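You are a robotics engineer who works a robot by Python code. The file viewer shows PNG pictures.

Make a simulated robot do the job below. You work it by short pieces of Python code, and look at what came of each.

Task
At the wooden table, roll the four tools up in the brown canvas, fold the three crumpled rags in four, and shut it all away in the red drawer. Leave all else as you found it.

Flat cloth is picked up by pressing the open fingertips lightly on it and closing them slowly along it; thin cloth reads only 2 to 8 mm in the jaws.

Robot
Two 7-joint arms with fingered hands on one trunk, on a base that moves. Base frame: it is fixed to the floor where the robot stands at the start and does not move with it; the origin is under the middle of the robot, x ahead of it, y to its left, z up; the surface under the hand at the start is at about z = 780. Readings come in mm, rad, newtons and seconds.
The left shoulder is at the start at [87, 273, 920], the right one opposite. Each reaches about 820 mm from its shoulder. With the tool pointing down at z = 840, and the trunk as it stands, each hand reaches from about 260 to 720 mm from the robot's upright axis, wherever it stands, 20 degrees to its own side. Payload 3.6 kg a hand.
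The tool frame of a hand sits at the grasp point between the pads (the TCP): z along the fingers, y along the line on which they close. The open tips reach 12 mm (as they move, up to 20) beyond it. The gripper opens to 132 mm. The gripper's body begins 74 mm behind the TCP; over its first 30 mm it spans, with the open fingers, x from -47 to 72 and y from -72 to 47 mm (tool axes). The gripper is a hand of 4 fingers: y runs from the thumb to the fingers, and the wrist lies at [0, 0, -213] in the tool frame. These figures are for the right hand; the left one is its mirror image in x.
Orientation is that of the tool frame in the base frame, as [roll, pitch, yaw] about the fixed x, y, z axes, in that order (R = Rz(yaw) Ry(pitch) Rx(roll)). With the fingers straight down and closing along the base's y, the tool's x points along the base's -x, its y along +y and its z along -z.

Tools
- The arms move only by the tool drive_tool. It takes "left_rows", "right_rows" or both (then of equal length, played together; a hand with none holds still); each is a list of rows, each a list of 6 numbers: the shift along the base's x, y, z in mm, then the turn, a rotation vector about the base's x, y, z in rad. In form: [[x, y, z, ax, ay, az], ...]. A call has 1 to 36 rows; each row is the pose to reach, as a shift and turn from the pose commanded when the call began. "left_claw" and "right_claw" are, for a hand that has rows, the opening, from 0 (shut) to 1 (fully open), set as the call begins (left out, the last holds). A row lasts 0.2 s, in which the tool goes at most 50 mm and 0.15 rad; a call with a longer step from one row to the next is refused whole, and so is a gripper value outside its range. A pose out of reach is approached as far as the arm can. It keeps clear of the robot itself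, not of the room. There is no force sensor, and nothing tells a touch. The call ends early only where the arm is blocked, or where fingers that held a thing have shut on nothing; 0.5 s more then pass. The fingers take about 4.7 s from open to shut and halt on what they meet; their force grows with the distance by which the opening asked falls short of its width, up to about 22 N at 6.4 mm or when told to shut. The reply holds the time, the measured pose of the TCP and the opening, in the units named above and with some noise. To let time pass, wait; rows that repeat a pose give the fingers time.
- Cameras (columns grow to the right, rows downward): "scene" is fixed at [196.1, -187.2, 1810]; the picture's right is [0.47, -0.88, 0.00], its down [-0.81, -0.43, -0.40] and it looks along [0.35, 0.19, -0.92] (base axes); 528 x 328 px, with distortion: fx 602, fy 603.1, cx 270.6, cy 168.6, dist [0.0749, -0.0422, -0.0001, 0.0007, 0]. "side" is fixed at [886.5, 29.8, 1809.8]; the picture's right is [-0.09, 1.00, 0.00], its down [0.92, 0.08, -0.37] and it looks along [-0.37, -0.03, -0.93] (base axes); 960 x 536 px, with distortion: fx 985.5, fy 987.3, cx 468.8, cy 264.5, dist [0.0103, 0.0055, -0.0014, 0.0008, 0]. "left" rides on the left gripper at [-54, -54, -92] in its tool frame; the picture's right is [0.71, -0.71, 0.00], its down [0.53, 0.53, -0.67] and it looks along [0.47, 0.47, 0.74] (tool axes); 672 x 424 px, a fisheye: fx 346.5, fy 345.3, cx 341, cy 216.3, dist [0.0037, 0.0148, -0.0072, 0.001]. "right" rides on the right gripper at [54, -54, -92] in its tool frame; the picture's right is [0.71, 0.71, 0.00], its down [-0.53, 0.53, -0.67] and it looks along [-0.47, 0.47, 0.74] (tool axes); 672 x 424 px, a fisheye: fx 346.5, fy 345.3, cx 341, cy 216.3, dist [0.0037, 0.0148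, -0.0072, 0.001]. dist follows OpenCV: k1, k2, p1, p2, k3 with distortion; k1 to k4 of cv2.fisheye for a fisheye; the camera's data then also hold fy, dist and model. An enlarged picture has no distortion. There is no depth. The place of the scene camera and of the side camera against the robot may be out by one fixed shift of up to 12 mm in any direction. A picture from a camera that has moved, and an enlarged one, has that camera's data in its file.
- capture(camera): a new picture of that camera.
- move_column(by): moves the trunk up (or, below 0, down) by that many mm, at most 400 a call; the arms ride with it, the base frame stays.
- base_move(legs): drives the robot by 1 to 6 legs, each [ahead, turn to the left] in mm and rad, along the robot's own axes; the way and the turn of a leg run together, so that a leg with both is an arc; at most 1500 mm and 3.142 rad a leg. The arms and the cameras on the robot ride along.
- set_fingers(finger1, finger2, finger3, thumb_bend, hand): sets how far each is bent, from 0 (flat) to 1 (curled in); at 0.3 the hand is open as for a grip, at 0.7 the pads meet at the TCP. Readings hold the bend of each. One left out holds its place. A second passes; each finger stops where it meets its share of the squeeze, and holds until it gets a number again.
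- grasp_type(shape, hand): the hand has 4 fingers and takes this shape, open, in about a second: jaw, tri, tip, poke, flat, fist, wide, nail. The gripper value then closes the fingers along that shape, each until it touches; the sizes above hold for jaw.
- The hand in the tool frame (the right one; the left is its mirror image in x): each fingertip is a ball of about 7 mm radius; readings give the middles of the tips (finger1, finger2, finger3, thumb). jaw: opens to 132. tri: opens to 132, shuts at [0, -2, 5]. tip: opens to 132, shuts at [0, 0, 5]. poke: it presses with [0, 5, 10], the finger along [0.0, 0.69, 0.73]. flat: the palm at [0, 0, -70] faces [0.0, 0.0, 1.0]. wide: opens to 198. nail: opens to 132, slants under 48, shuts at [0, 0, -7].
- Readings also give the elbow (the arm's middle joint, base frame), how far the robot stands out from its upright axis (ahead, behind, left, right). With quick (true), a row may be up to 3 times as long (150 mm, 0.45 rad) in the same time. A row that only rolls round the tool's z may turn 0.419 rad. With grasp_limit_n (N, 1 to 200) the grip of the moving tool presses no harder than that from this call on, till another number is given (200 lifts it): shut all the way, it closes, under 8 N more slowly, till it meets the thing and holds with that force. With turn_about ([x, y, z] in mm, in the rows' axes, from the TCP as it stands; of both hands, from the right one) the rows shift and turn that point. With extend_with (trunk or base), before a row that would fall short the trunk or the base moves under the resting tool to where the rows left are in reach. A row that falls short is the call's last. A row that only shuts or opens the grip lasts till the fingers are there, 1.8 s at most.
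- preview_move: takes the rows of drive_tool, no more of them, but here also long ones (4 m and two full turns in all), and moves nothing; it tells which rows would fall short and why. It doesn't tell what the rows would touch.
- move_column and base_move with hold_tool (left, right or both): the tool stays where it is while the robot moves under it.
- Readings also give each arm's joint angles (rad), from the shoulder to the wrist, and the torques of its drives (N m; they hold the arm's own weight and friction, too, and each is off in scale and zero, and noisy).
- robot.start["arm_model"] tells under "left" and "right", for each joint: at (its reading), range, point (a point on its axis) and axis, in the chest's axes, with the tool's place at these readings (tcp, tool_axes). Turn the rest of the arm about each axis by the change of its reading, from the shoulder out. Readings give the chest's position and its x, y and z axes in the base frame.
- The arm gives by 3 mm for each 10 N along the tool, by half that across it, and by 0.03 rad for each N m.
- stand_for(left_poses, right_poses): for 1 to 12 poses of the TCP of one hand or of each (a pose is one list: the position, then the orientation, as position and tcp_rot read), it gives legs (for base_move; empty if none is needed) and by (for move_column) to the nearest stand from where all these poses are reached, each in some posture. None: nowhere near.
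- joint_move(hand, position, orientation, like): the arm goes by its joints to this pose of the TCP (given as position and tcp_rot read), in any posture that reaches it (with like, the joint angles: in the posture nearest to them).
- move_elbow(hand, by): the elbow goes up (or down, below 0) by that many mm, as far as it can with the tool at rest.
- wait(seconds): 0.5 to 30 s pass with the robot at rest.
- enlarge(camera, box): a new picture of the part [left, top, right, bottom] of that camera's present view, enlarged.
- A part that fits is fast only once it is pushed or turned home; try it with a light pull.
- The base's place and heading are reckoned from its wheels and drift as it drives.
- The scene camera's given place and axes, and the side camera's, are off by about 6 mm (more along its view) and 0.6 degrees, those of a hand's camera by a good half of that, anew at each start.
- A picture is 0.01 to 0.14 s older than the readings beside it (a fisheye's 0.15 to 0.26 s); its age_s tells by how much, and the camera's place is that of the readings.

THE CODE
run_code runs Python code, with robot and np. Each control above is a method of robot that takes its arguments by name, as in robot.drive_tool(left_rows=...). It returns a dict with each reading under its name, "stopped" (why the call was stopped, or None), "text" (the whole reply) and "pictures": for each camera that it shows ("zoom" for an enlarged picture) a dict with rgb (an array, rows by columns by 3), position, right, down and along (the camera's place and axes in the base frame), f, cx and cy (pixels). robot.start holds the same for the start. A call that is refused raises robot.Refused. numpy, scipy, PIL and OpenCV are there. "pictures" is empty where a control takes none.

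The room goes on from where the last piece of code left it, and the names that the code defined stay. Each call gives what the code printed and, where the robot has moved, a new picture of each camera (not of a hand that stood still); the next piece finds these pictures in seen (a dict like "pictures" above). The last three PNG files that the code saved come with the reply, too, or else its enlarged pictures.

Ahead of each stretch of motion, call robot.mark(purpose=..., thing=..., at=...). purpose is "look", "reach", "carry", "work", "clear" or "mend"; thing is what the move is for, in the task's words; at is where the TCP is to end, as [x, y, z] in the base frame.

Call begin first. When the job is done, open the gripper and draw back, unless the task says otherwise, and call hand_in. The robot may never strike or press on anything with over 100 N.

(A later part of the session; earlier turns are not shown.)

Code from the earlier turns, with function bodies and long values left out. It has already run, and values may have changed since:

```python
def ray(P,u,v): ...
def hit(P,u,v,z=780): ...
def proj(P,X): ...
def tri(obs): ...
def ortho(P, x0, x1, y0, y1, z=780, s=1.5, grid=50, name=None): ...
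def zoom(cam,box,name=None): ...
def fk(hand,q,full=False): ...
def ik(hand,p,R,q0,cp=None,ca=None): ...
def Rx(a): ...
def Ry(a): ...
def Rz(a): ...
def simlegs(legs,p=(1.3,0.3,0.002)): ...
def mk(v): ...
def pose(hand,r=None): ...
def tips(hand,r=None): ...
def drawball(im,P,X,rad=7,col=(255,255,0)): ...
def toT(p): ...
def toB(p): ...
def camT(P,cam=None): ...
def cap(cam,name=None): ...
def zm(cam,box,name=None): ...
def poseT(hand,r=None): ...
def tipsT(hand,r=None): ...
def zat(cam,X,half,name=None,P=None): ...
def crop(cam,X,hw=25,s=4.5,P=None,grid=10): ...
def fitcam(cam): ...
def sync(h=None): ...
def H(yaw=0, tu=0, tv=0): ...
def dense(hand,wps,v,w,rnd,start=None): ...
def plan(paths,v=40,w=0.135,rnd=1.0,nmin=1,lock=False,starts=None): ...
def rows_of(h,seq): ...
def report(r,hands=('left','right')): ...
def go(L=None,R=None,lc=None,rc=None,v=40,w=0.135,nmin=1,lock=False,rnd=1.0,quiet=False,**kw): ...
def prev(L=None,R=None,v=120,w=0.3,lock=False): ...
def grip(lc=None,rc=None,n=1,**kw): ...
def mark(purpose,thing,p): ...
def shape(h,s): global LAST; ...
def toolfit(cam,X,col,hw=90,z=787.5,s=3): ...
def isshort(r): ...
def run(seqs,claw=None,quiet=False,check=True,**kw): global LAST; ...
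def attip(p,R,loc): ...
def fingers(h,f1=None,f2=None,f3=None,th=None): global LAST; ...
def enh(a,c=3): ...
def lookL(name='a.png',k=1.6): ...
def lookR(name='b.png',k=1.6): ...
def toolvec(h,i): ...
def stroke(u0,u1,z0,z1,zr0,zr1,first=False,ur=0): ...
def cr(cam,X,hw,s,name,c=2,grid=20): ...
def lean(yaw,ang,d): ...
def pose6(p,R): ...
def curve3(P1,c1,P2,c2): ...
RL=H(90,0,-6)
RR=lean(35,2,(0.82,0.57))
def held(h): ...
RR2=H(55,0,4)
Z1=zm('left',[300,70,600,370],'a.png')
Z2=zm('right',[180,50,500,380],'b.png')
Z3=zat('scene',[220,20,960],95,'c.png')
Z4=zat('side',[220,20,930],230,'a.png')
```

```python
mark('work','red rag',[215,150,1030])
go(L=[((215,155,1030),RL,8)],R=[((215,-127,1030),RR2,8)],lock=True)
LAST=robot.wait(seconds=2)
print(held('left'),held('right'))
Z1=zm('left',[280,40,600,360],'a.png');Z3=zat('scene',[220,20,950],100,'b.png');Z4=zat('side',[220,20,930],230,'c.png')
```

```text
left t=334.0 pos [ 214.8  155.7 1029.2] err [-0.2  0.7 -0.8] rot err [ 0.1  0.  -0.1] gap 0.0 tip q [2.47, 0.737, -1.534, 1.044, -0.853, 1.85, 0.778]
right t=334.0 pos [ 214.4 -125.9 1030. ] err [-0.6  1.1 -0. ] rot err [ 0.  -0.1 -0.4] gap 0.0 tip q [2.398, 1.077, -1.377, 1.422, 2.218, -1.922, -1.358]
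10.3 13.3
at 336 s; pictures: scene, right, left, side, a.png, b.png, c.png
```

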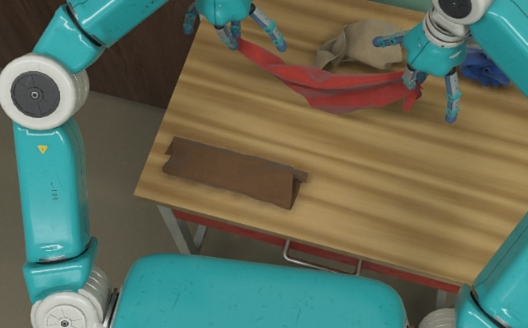

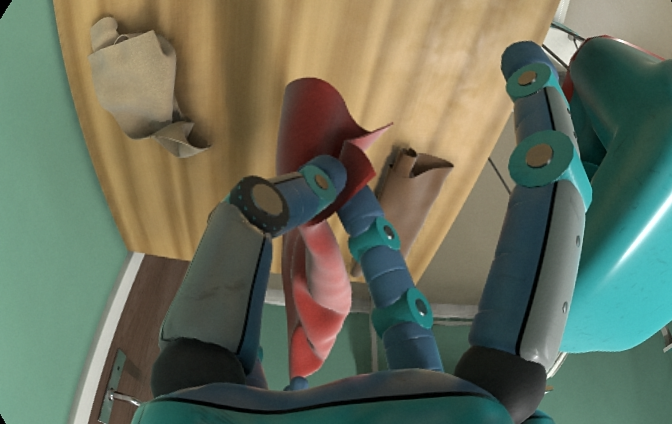

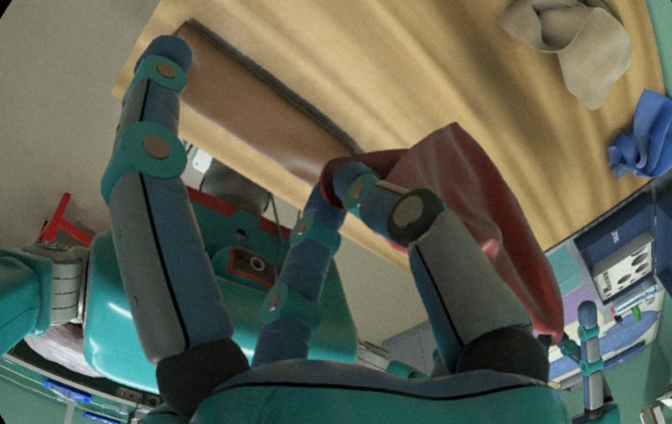

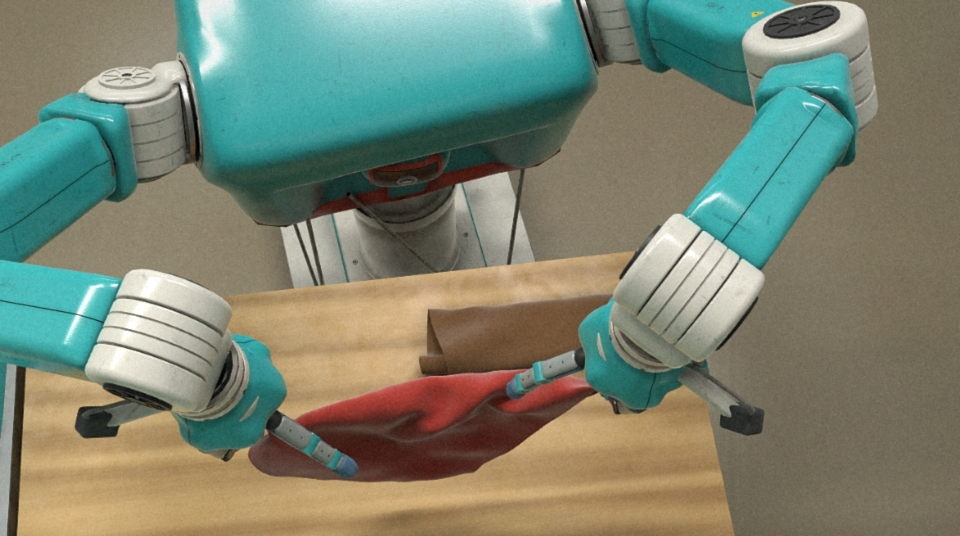

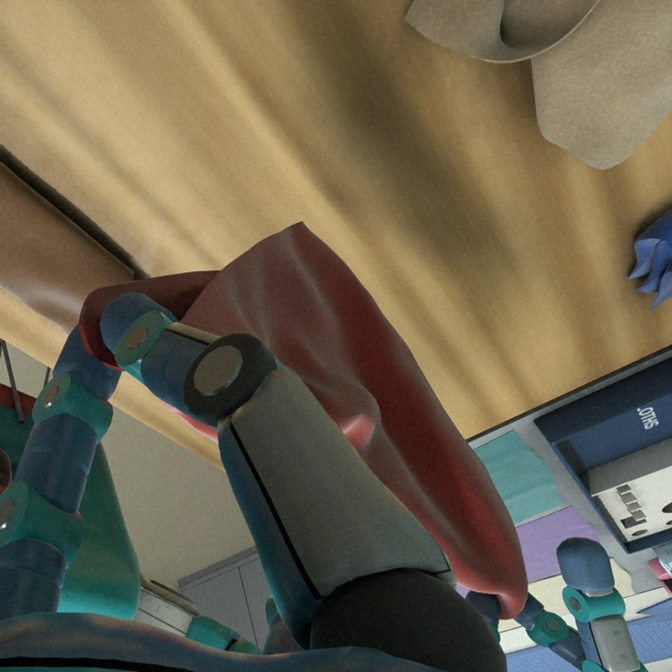

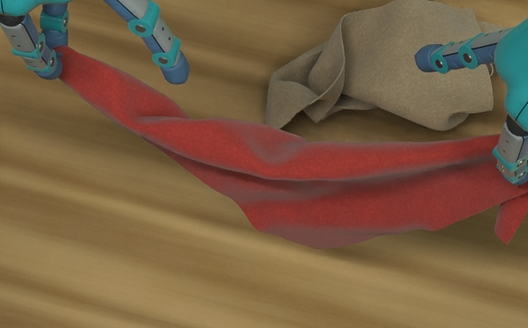

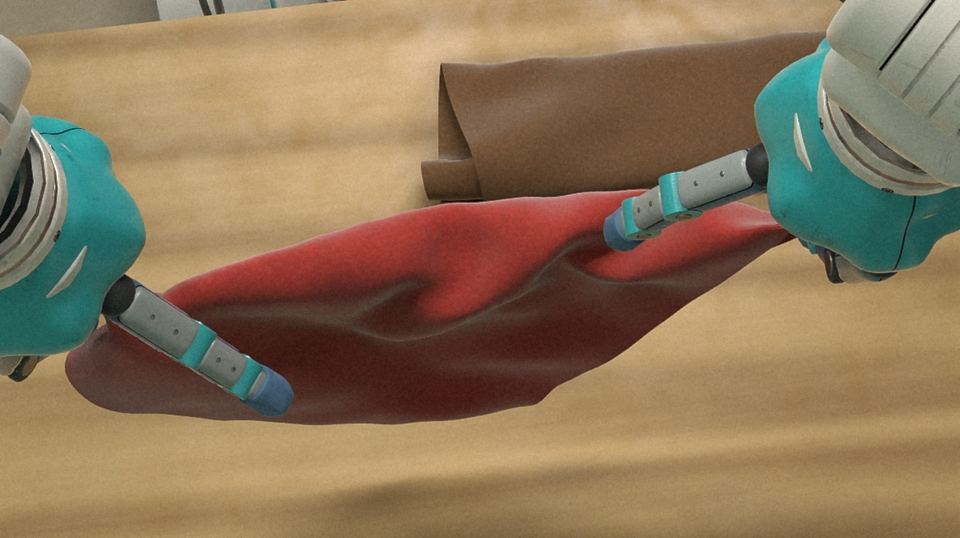

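```python
X=tri([(Z1,302,222),(Z4,540,402)]);print('low',X,proj(Z3,[X[0]]))
Z2=zm('right',[250,60,420,390],'a.png')
print(proj(Z2,[X[0]]))
for z in (880,900,920,940,960):print(z,[hit(Z3,u,v,z).round(0)[:2] for u,v in [(180,160),(240,205),(260,232),(325,248),(440,228)]])
cr('side',[225,20,930],160,3,'b.png');cr('left',[225,20,900],160,3,'c.png')
```

```text
low (array([250.38,  42.02, 881.31]), [0.9, 0.9]) [[236.72 174.53]]
[[231.39 313.81]]
880 [array([252.,  81.]), array([229.,  34.]), array([213.,  17.]), array([213., -27.]), array([248., -96.])]
900 [array([240.,  79.]), array([218.,  32.]), array([202.,  15.]), array([202., -28.]), array([236., -95.])]
920 [array([228.,  76.]), array([206.,  31.]), array([191.,  14.]), array([190., -28.]), array([224., -94.])]
940 [array([215.,  73.]), array([194.,  29.]), array([179.,  12.]), array([179., -29.]), array([212., -93.])]
960 [array([203.,  70.]), array([183.,  27.]), array([168.,  11.]), array([168., -29.]), array([200., -92.])]
at 336 s; pictures: a.png, b.png, c.png
```

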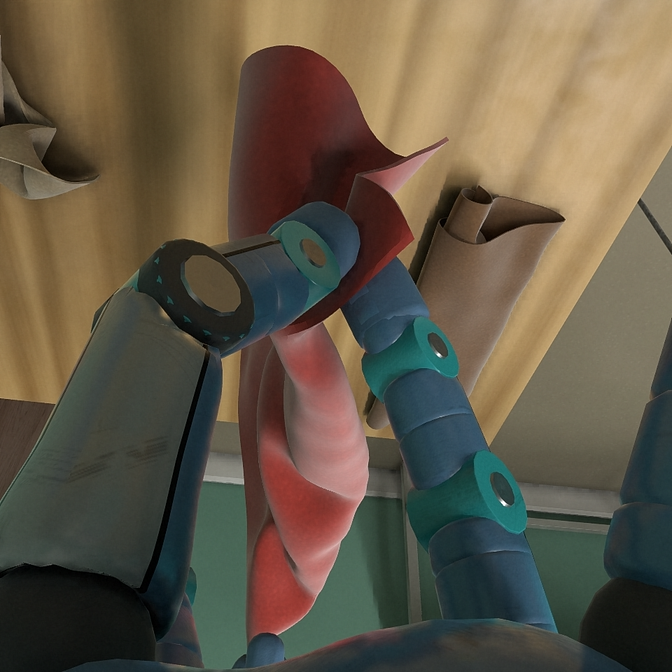

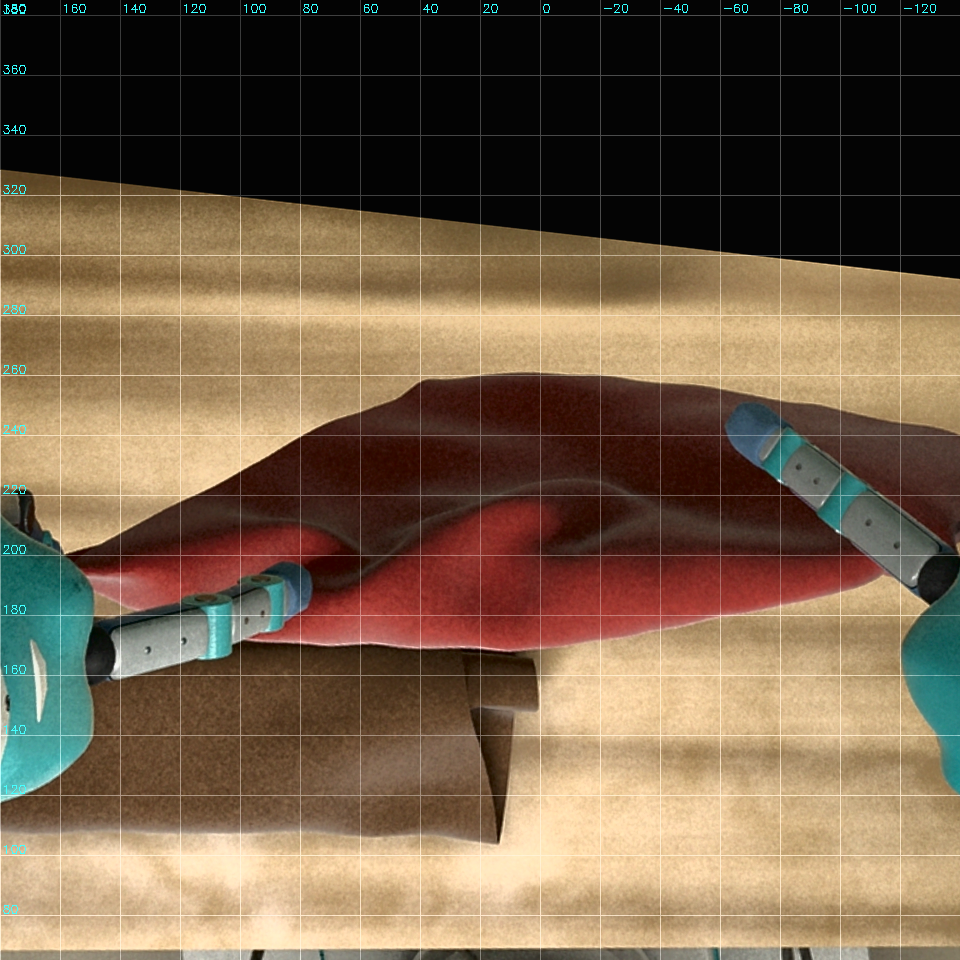

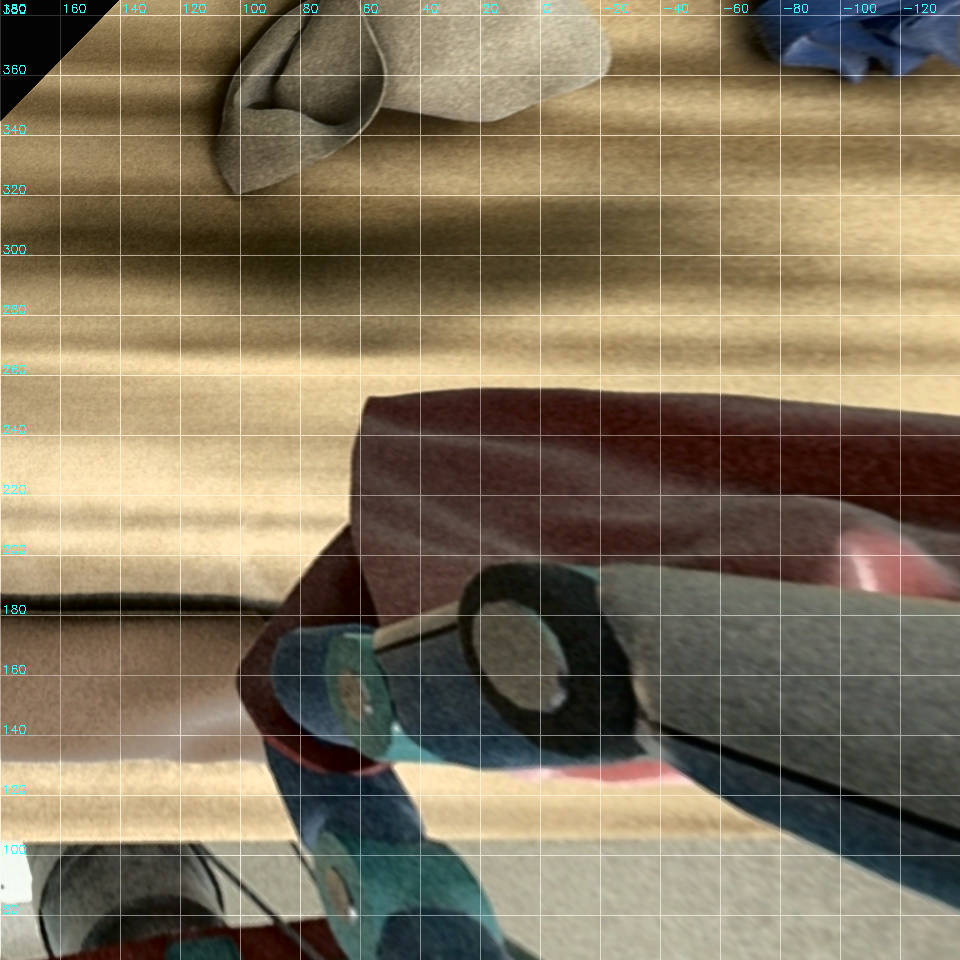

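```python
mark('work','red rag',[290,100,818])
go(L=[((135,100,965),RL,30),((128,100,930),RL,18),((200,100,868),RL,20),((290,100,818),RL,20)],
   R=[((135,-182,965),RR2,30),((128,-182,930),RR2,18),((200,-182,868),RR2,20),((290,-182,818),RR2,20)],lock=True)
print(held('left'),held('right'))
cr('scene',[200,-40,785],170,3,'a.png');cr('side',[200,-40,785],170,3,'b.png')
```

```text
left t=339.7 pos [289.3 101.6 817.1] err [-0.7  1.6 -0.9] rot err [-0.   0.2 -0.2] gap 0.0 tip q [2.162, 0.539, -1.635, 1.1, -1.009, 1.447, 0.792]
right t=339.7 pos [ 289.1 -181.5  817.6] err [-0.9  0.5 -0.4] rot err [-0.3  0.1 -0. ] gap 0.0 tip q [2.005, 1.229, -1.513, 1.677, 1.963, -1.513, -1.522]
10.3 13.3
at 340 s; pictures: scene, right, left, side, a.png, b.png
```

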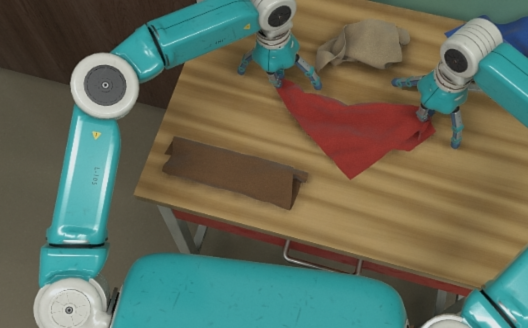

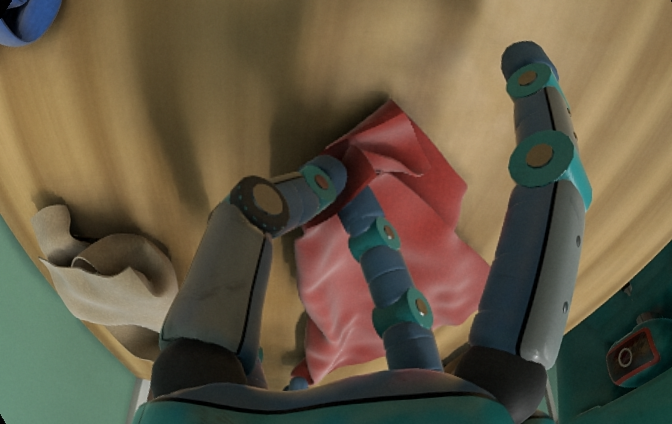

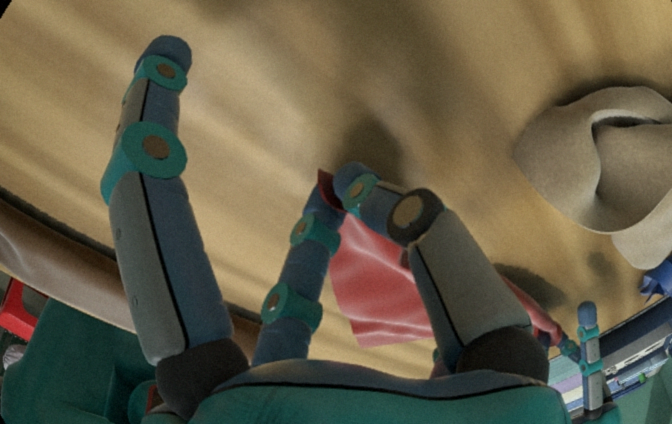

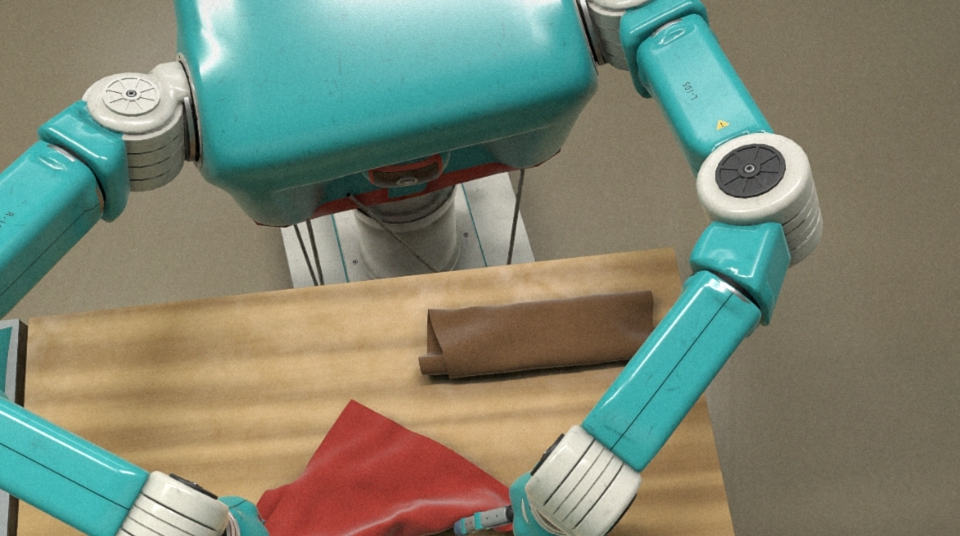

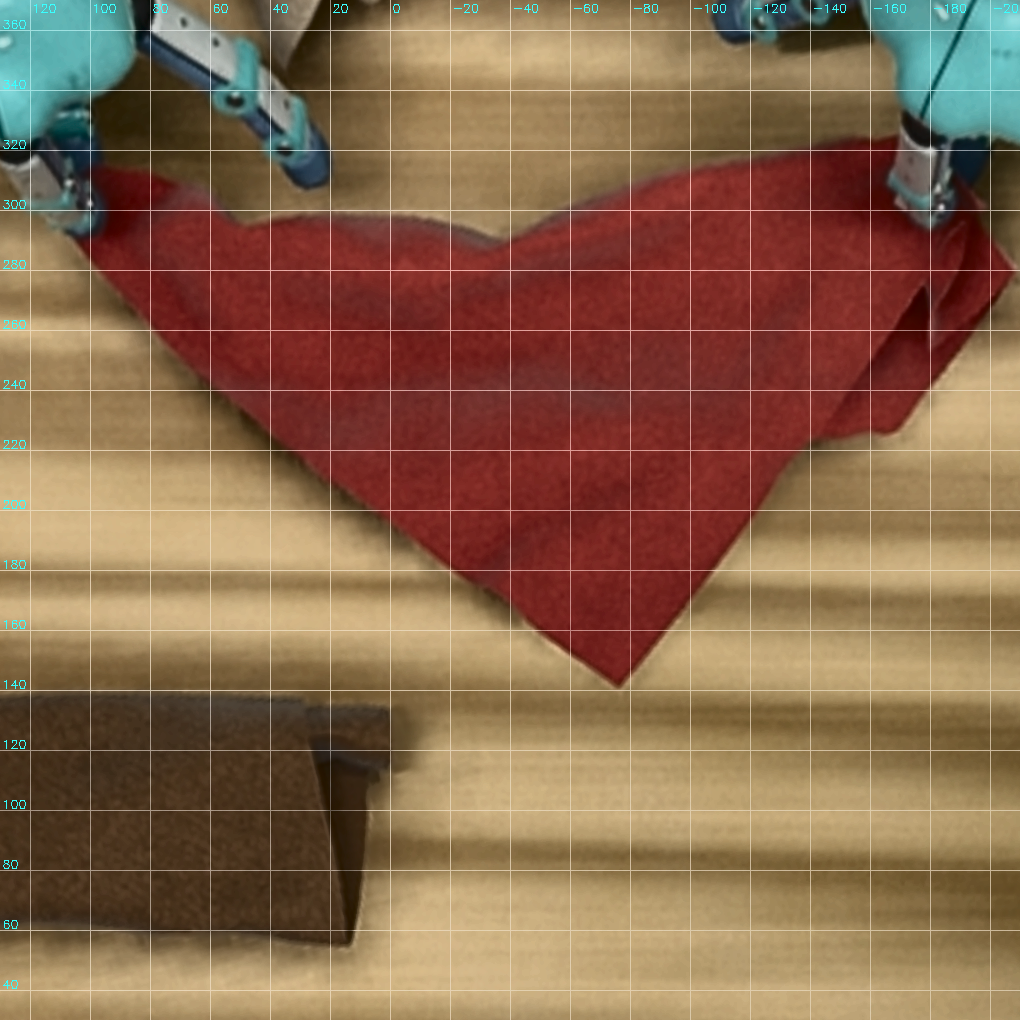

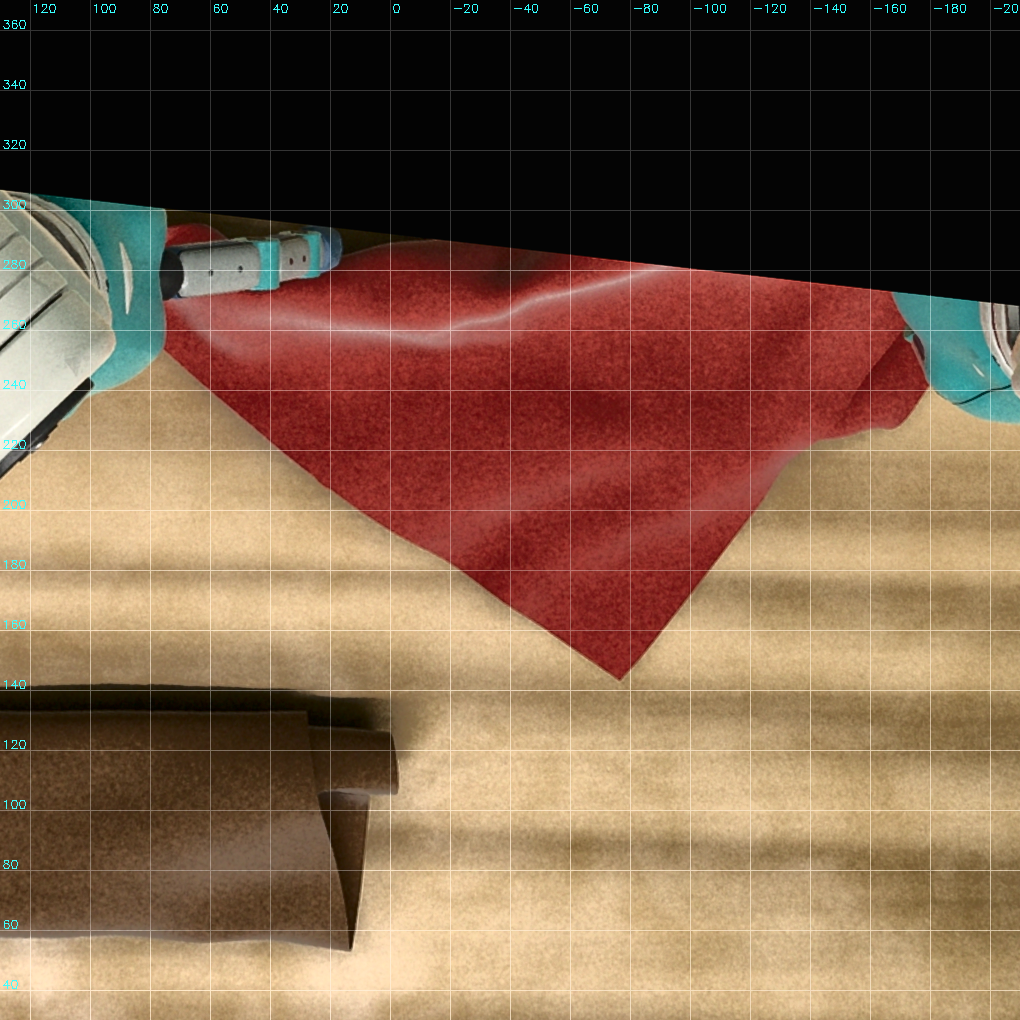

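```python
mark('clear','red rag',[288,-184,822])
go(R=[((290,-184,812),RR2,3)],rc=34,nmin=4,quiet=True)
RX=lean(8,3,(0.99,0.14))
mark('reach','red rag',[174,-72,800])
go(R=[((288,-184,835),RR2,15),((250,-145,852),H(35,2,2)),((176,-73,826),RX,20),attip([174,-72,797],RX,[0,0,5])+(10,)],rc=34)
print(tipsT('right'))
Zr=cr('right',[170,-72,781],55,8,'a.png',grid=10);Zs=cr('side',[170,-72,781],55,8,'b.png',grid=10)
```

```text
right t=343.9 pos [172.8 -71.6 802. ] err [-0.9  0.5  0. ] rot err [0.1 0.  0.2] gap 34.4 tip q [2.194, 1.018, -1.593, 2.032, 1.958, -1.354, -0.161]
[[ 78.22 -84.45 806.65]
 [170.01 -47.61 795.66]
 [265.76 -57.22 815.21]
 [176.57 -95.16 796.87]]
at 344 s; pictures: scene, right, side, a.png, b.png
```

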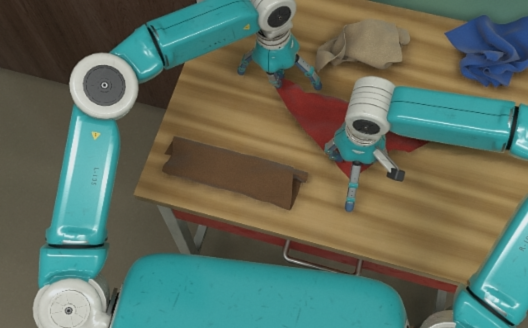

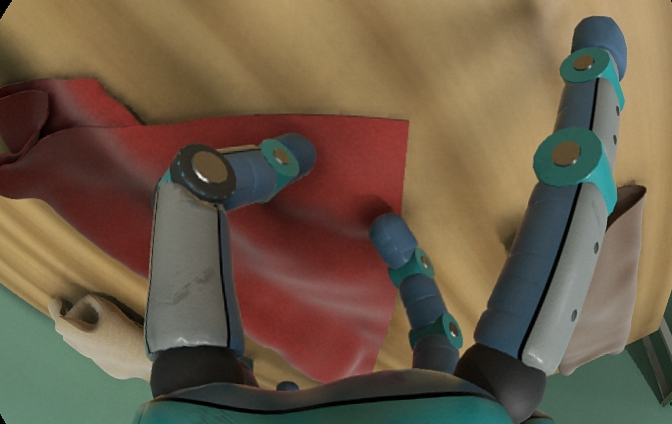

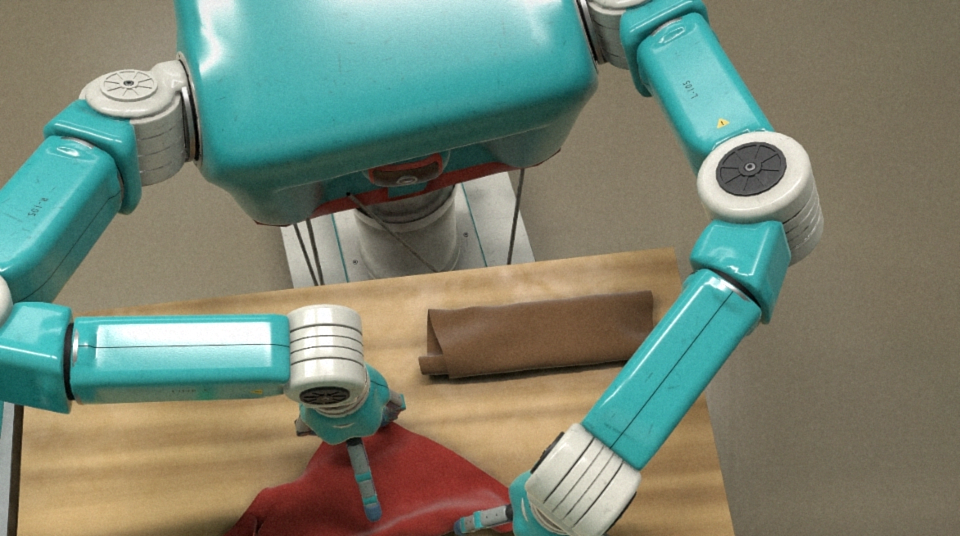

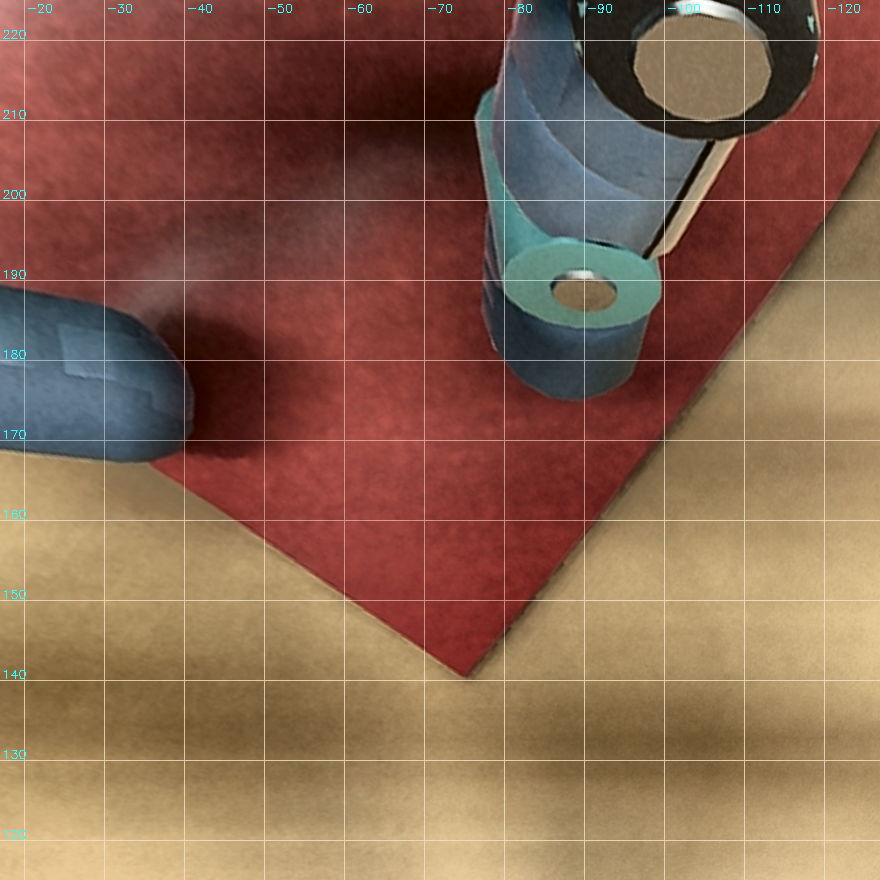

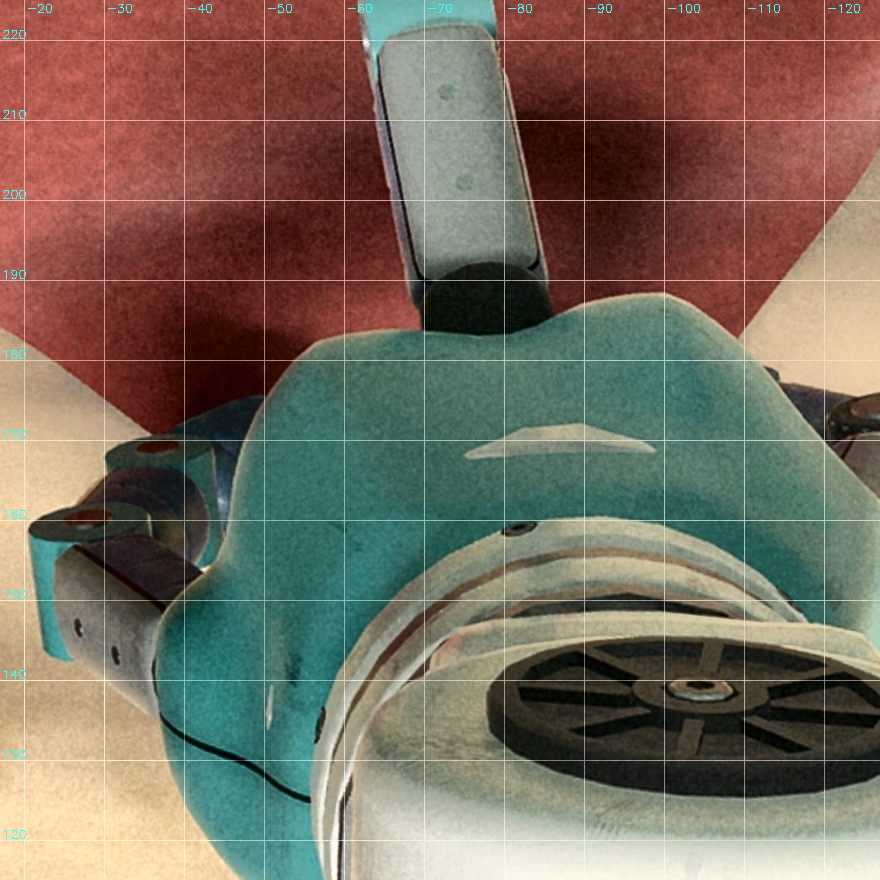

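```python
mark('reach','red rag',[171,-71.5,790])
go(R=[attip([171.5,-71.5,784.8],RX,[0,0,5])+(6,)],quiet=True)
grip(rc=0)
print(tipsT('right'),held('left'),held('right'))
zat('right',[171,-72,783],80,'a.png')
```

```text
right t=347.2 pos [171.3 -70.2 792.3] err [0.  1.3 2.5] rot err [ 0.3 -0.2  0.2] gap 0.0 tip q [2.199, 1.012, -1.625, 2.047, 1.943, -1.318, -0.15]
[[ 82.95 -82.29 790.31]
 [170.43 -61.22 787.46]
 [257.27 -57.28 798.68]
 [171.12 -73.03 785.85]] 10.3 11.9
at 348 s; pictures: scene, right, side, a.png
```

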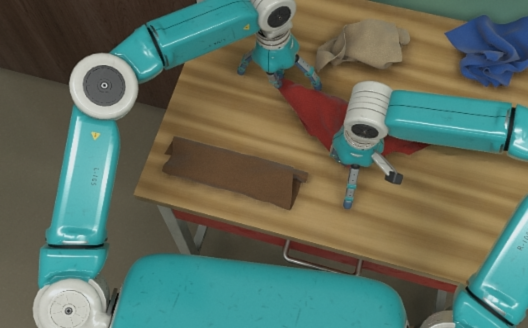

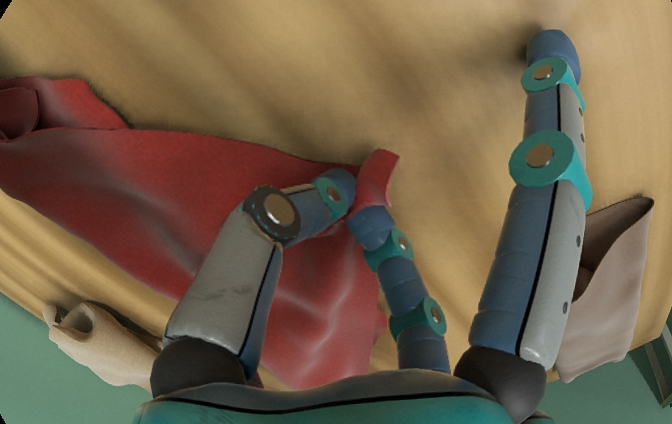

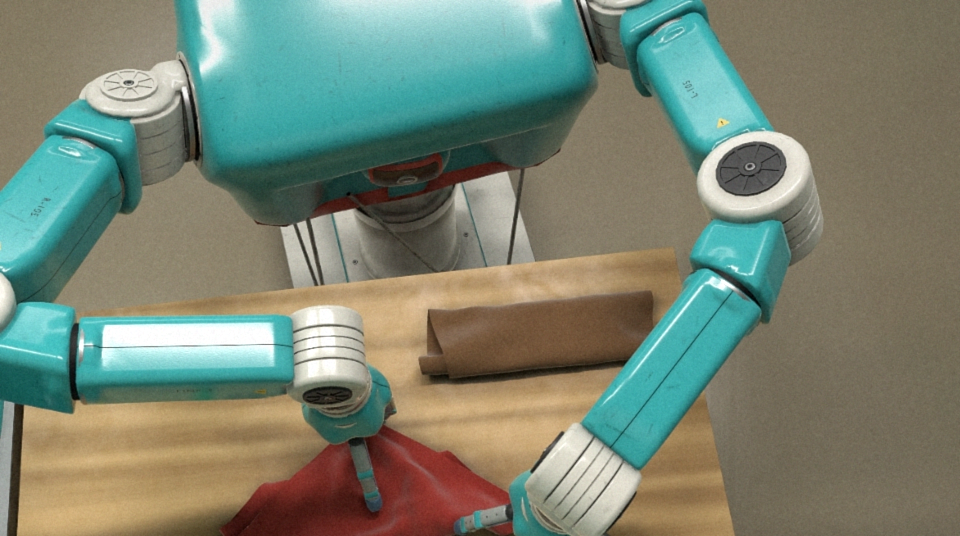

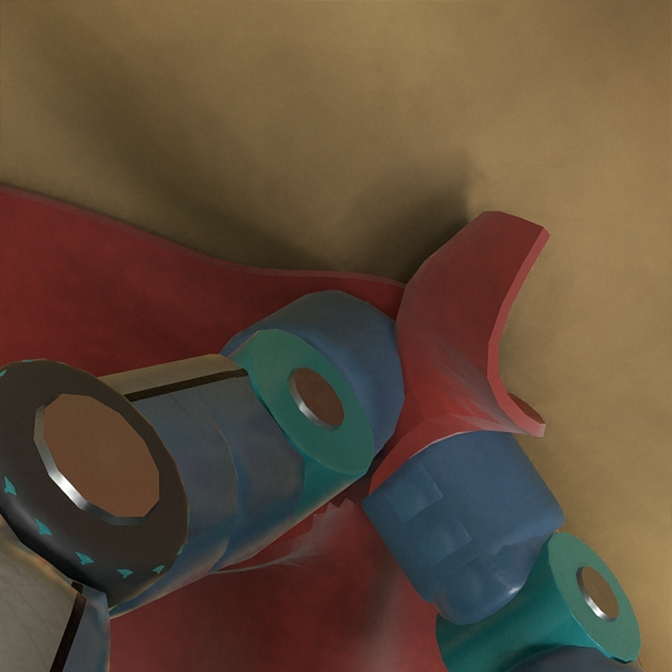

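```python
mark('work','red rag',[200,195,1050])
RL2=H(180,0,-5);RR3=H(47,0,5)
go(L=[((288,103,835),RL,15),((255,150,945),H(135,0,-5)),((200,195,1050),RL2)],
   R=[((172,-69,812),RX,15),((185,-38,925),H(28,1,3)),((200,-5,1032),RR3)],lock=True,v=32)
LAST=robot.wait(seconds=1.5)
print(held('left'),held('right'))
Z3=zat('scene',[200,95,930],110,'a.png');Z4=zat('side',[200,95,930],200,'b.png')
```

```text
left t=351.5 pos [ 199.8  195.6 1048.9] err [-0.2  0.6 -1.1] rot err [0.2 0.2 0.2] gap 0.0 tip q [2.632, 0.815, -1.827, 1.077, -0.677, 1.822, 2.215]
right t=351.5 pos [ 199.7   -4.7 1031.6] err [-0.3  0.3 -0.4] rot err [ 0.1 -0.   0.3] gap 0.0 tip q [2.433, 0.754, -1.344, 1.216, 2.213, -1.866, -1.105]
8.1 10.9
at 353 s; pictures: scene, right, left, side, a.png, b.png
```

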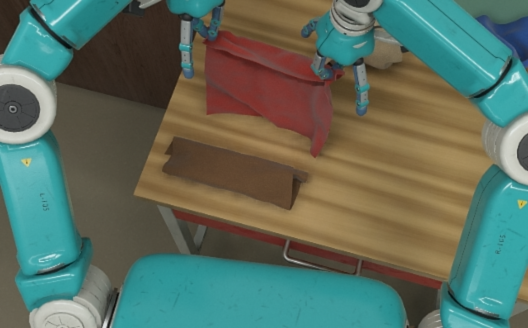

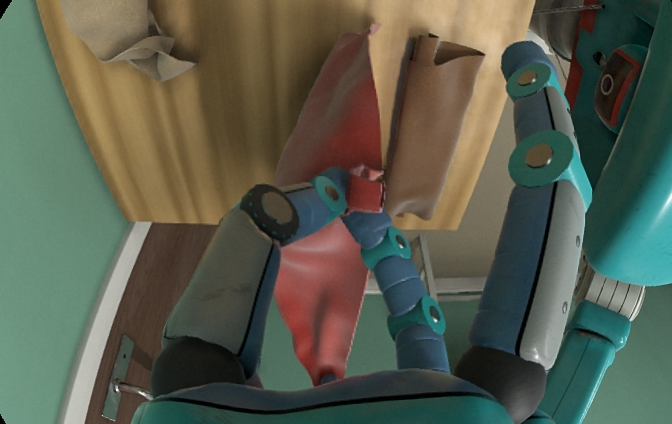

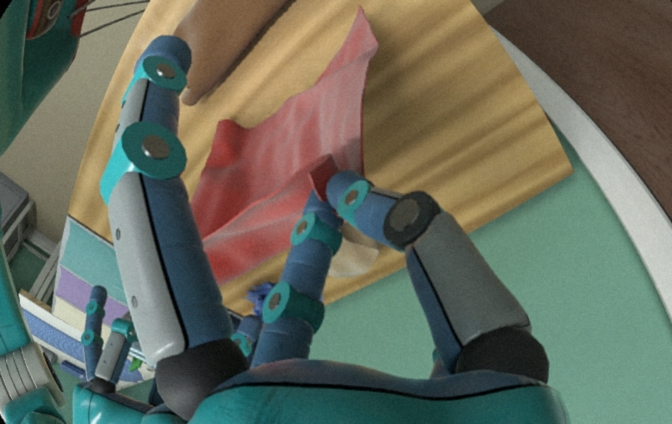

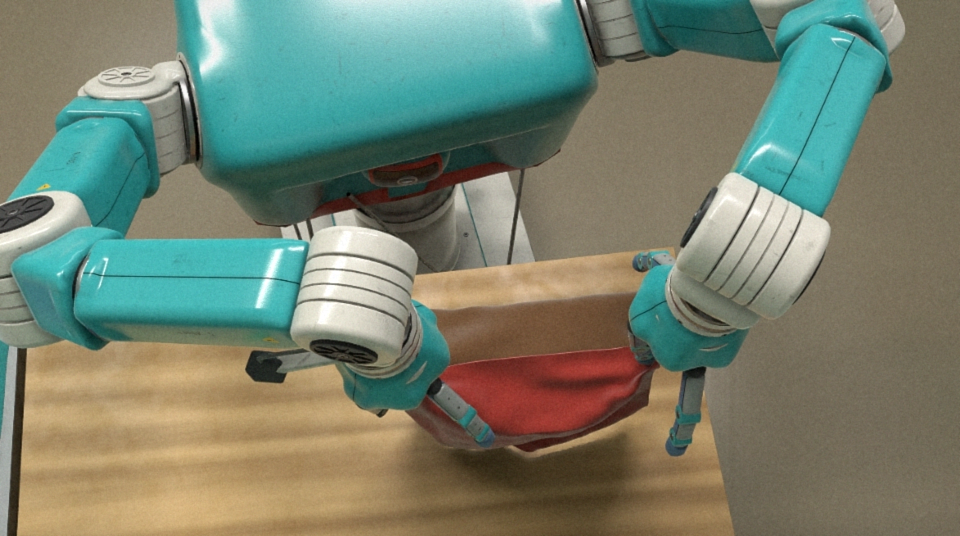

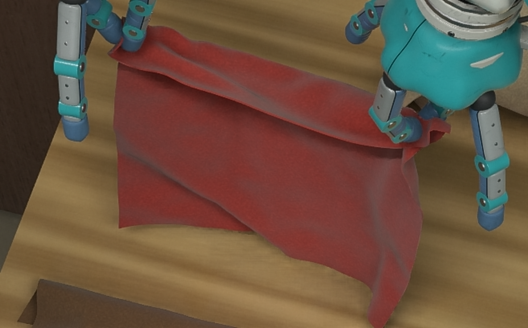

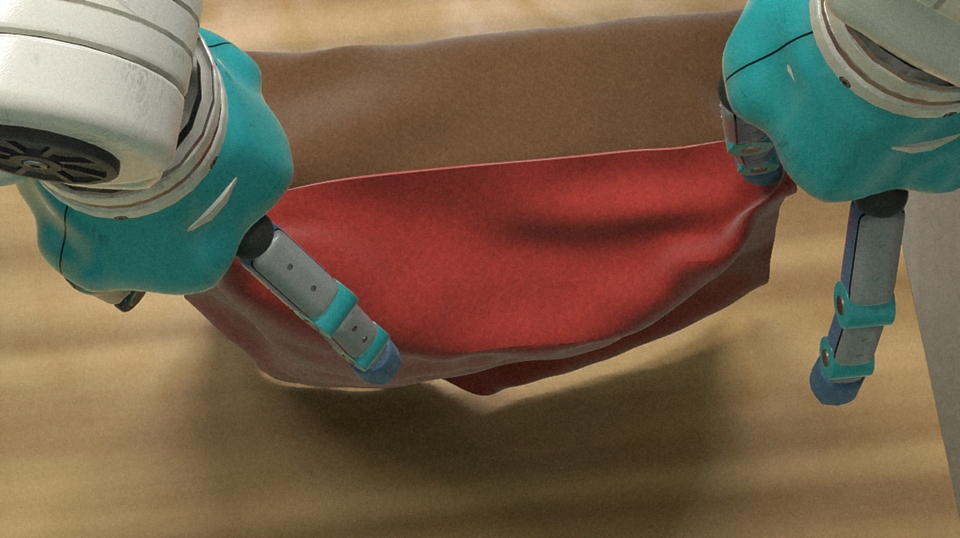

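```python
Zl=zm('left',[290,140,390,240],'a.png');PL=cap('left');PR=cap('right')
print('Y',tri([(PL,361,6),(Z3,119,228)]))
print('D',tri([(PR,377,23),(Z3,378,326)]),tri([(PL,220,120),(Z3,378,326)]))
Z2=zm('right',[300,5,420,125],'b.png');Z1=zm('left',[190,0,410,220],'c.png')
```

```text
Y (array([190.17, 212.51, 797.15]), [1.0, 1.0])
D (array([166.55,  -3.76, 791.24]), [0.6, 0.6]) (array([167.98,  -2.12, 784.64]), [1.9, 1.9])
at 353 s; pictures: a.png, b.png, c.png
```

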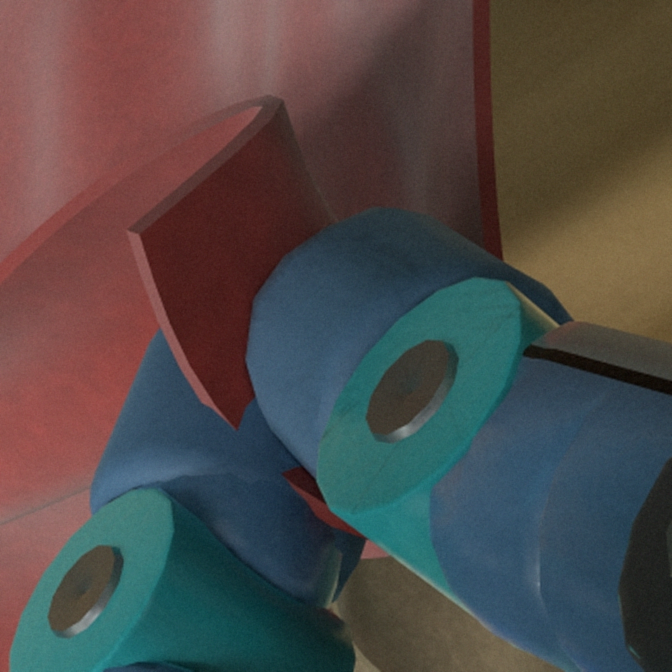

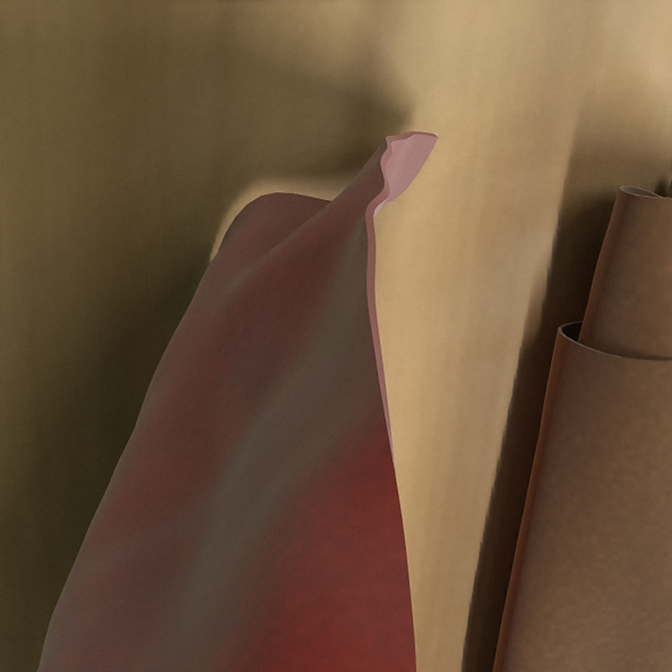

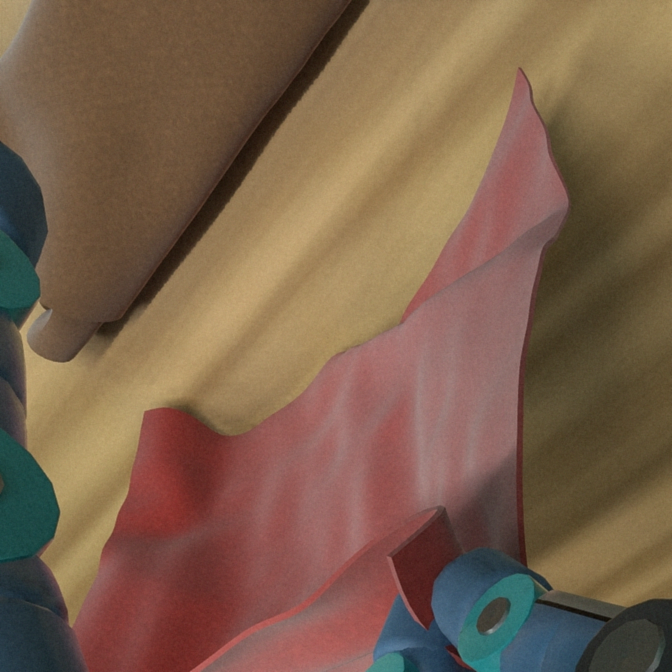

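```python
mark('work','red rag',[325,195,915])
go(L=[((232,195,1020),RL2,16),((322,195,918),RL2,20)],
   R=[((232,-5,1008),RR3,16),((328,-5,906),RR3,20)],lock=True)
print(held('left'),held('right'))
cr('scene',[260,95,781],150,3.3,'a.png');cr('side',[230,95,781],150,3.3,'b.png')
```

```text
left t=355.9 pos [321.9 196.7 916.9] err [-0.1  1.7 -1.1] rot err [ 0.2  0.3 -0. ] gap 0.0 tip q [2.306, 0.548, -1.861, 0.691, -0.791, 1.688, 1.984]
right t=355.9 pos [327.2  -4.1 906.4] err [-0.8  0.9  0.4] rot err [-0.2  0.  -0.1] gap 0.0 tip q [2.175, 0.627, -1.435, 0.956, 2.004, -1.714, -1.403]
8.1 10.8
at 357 s; pictures: scene, right, left, side, a.png, b.png
```

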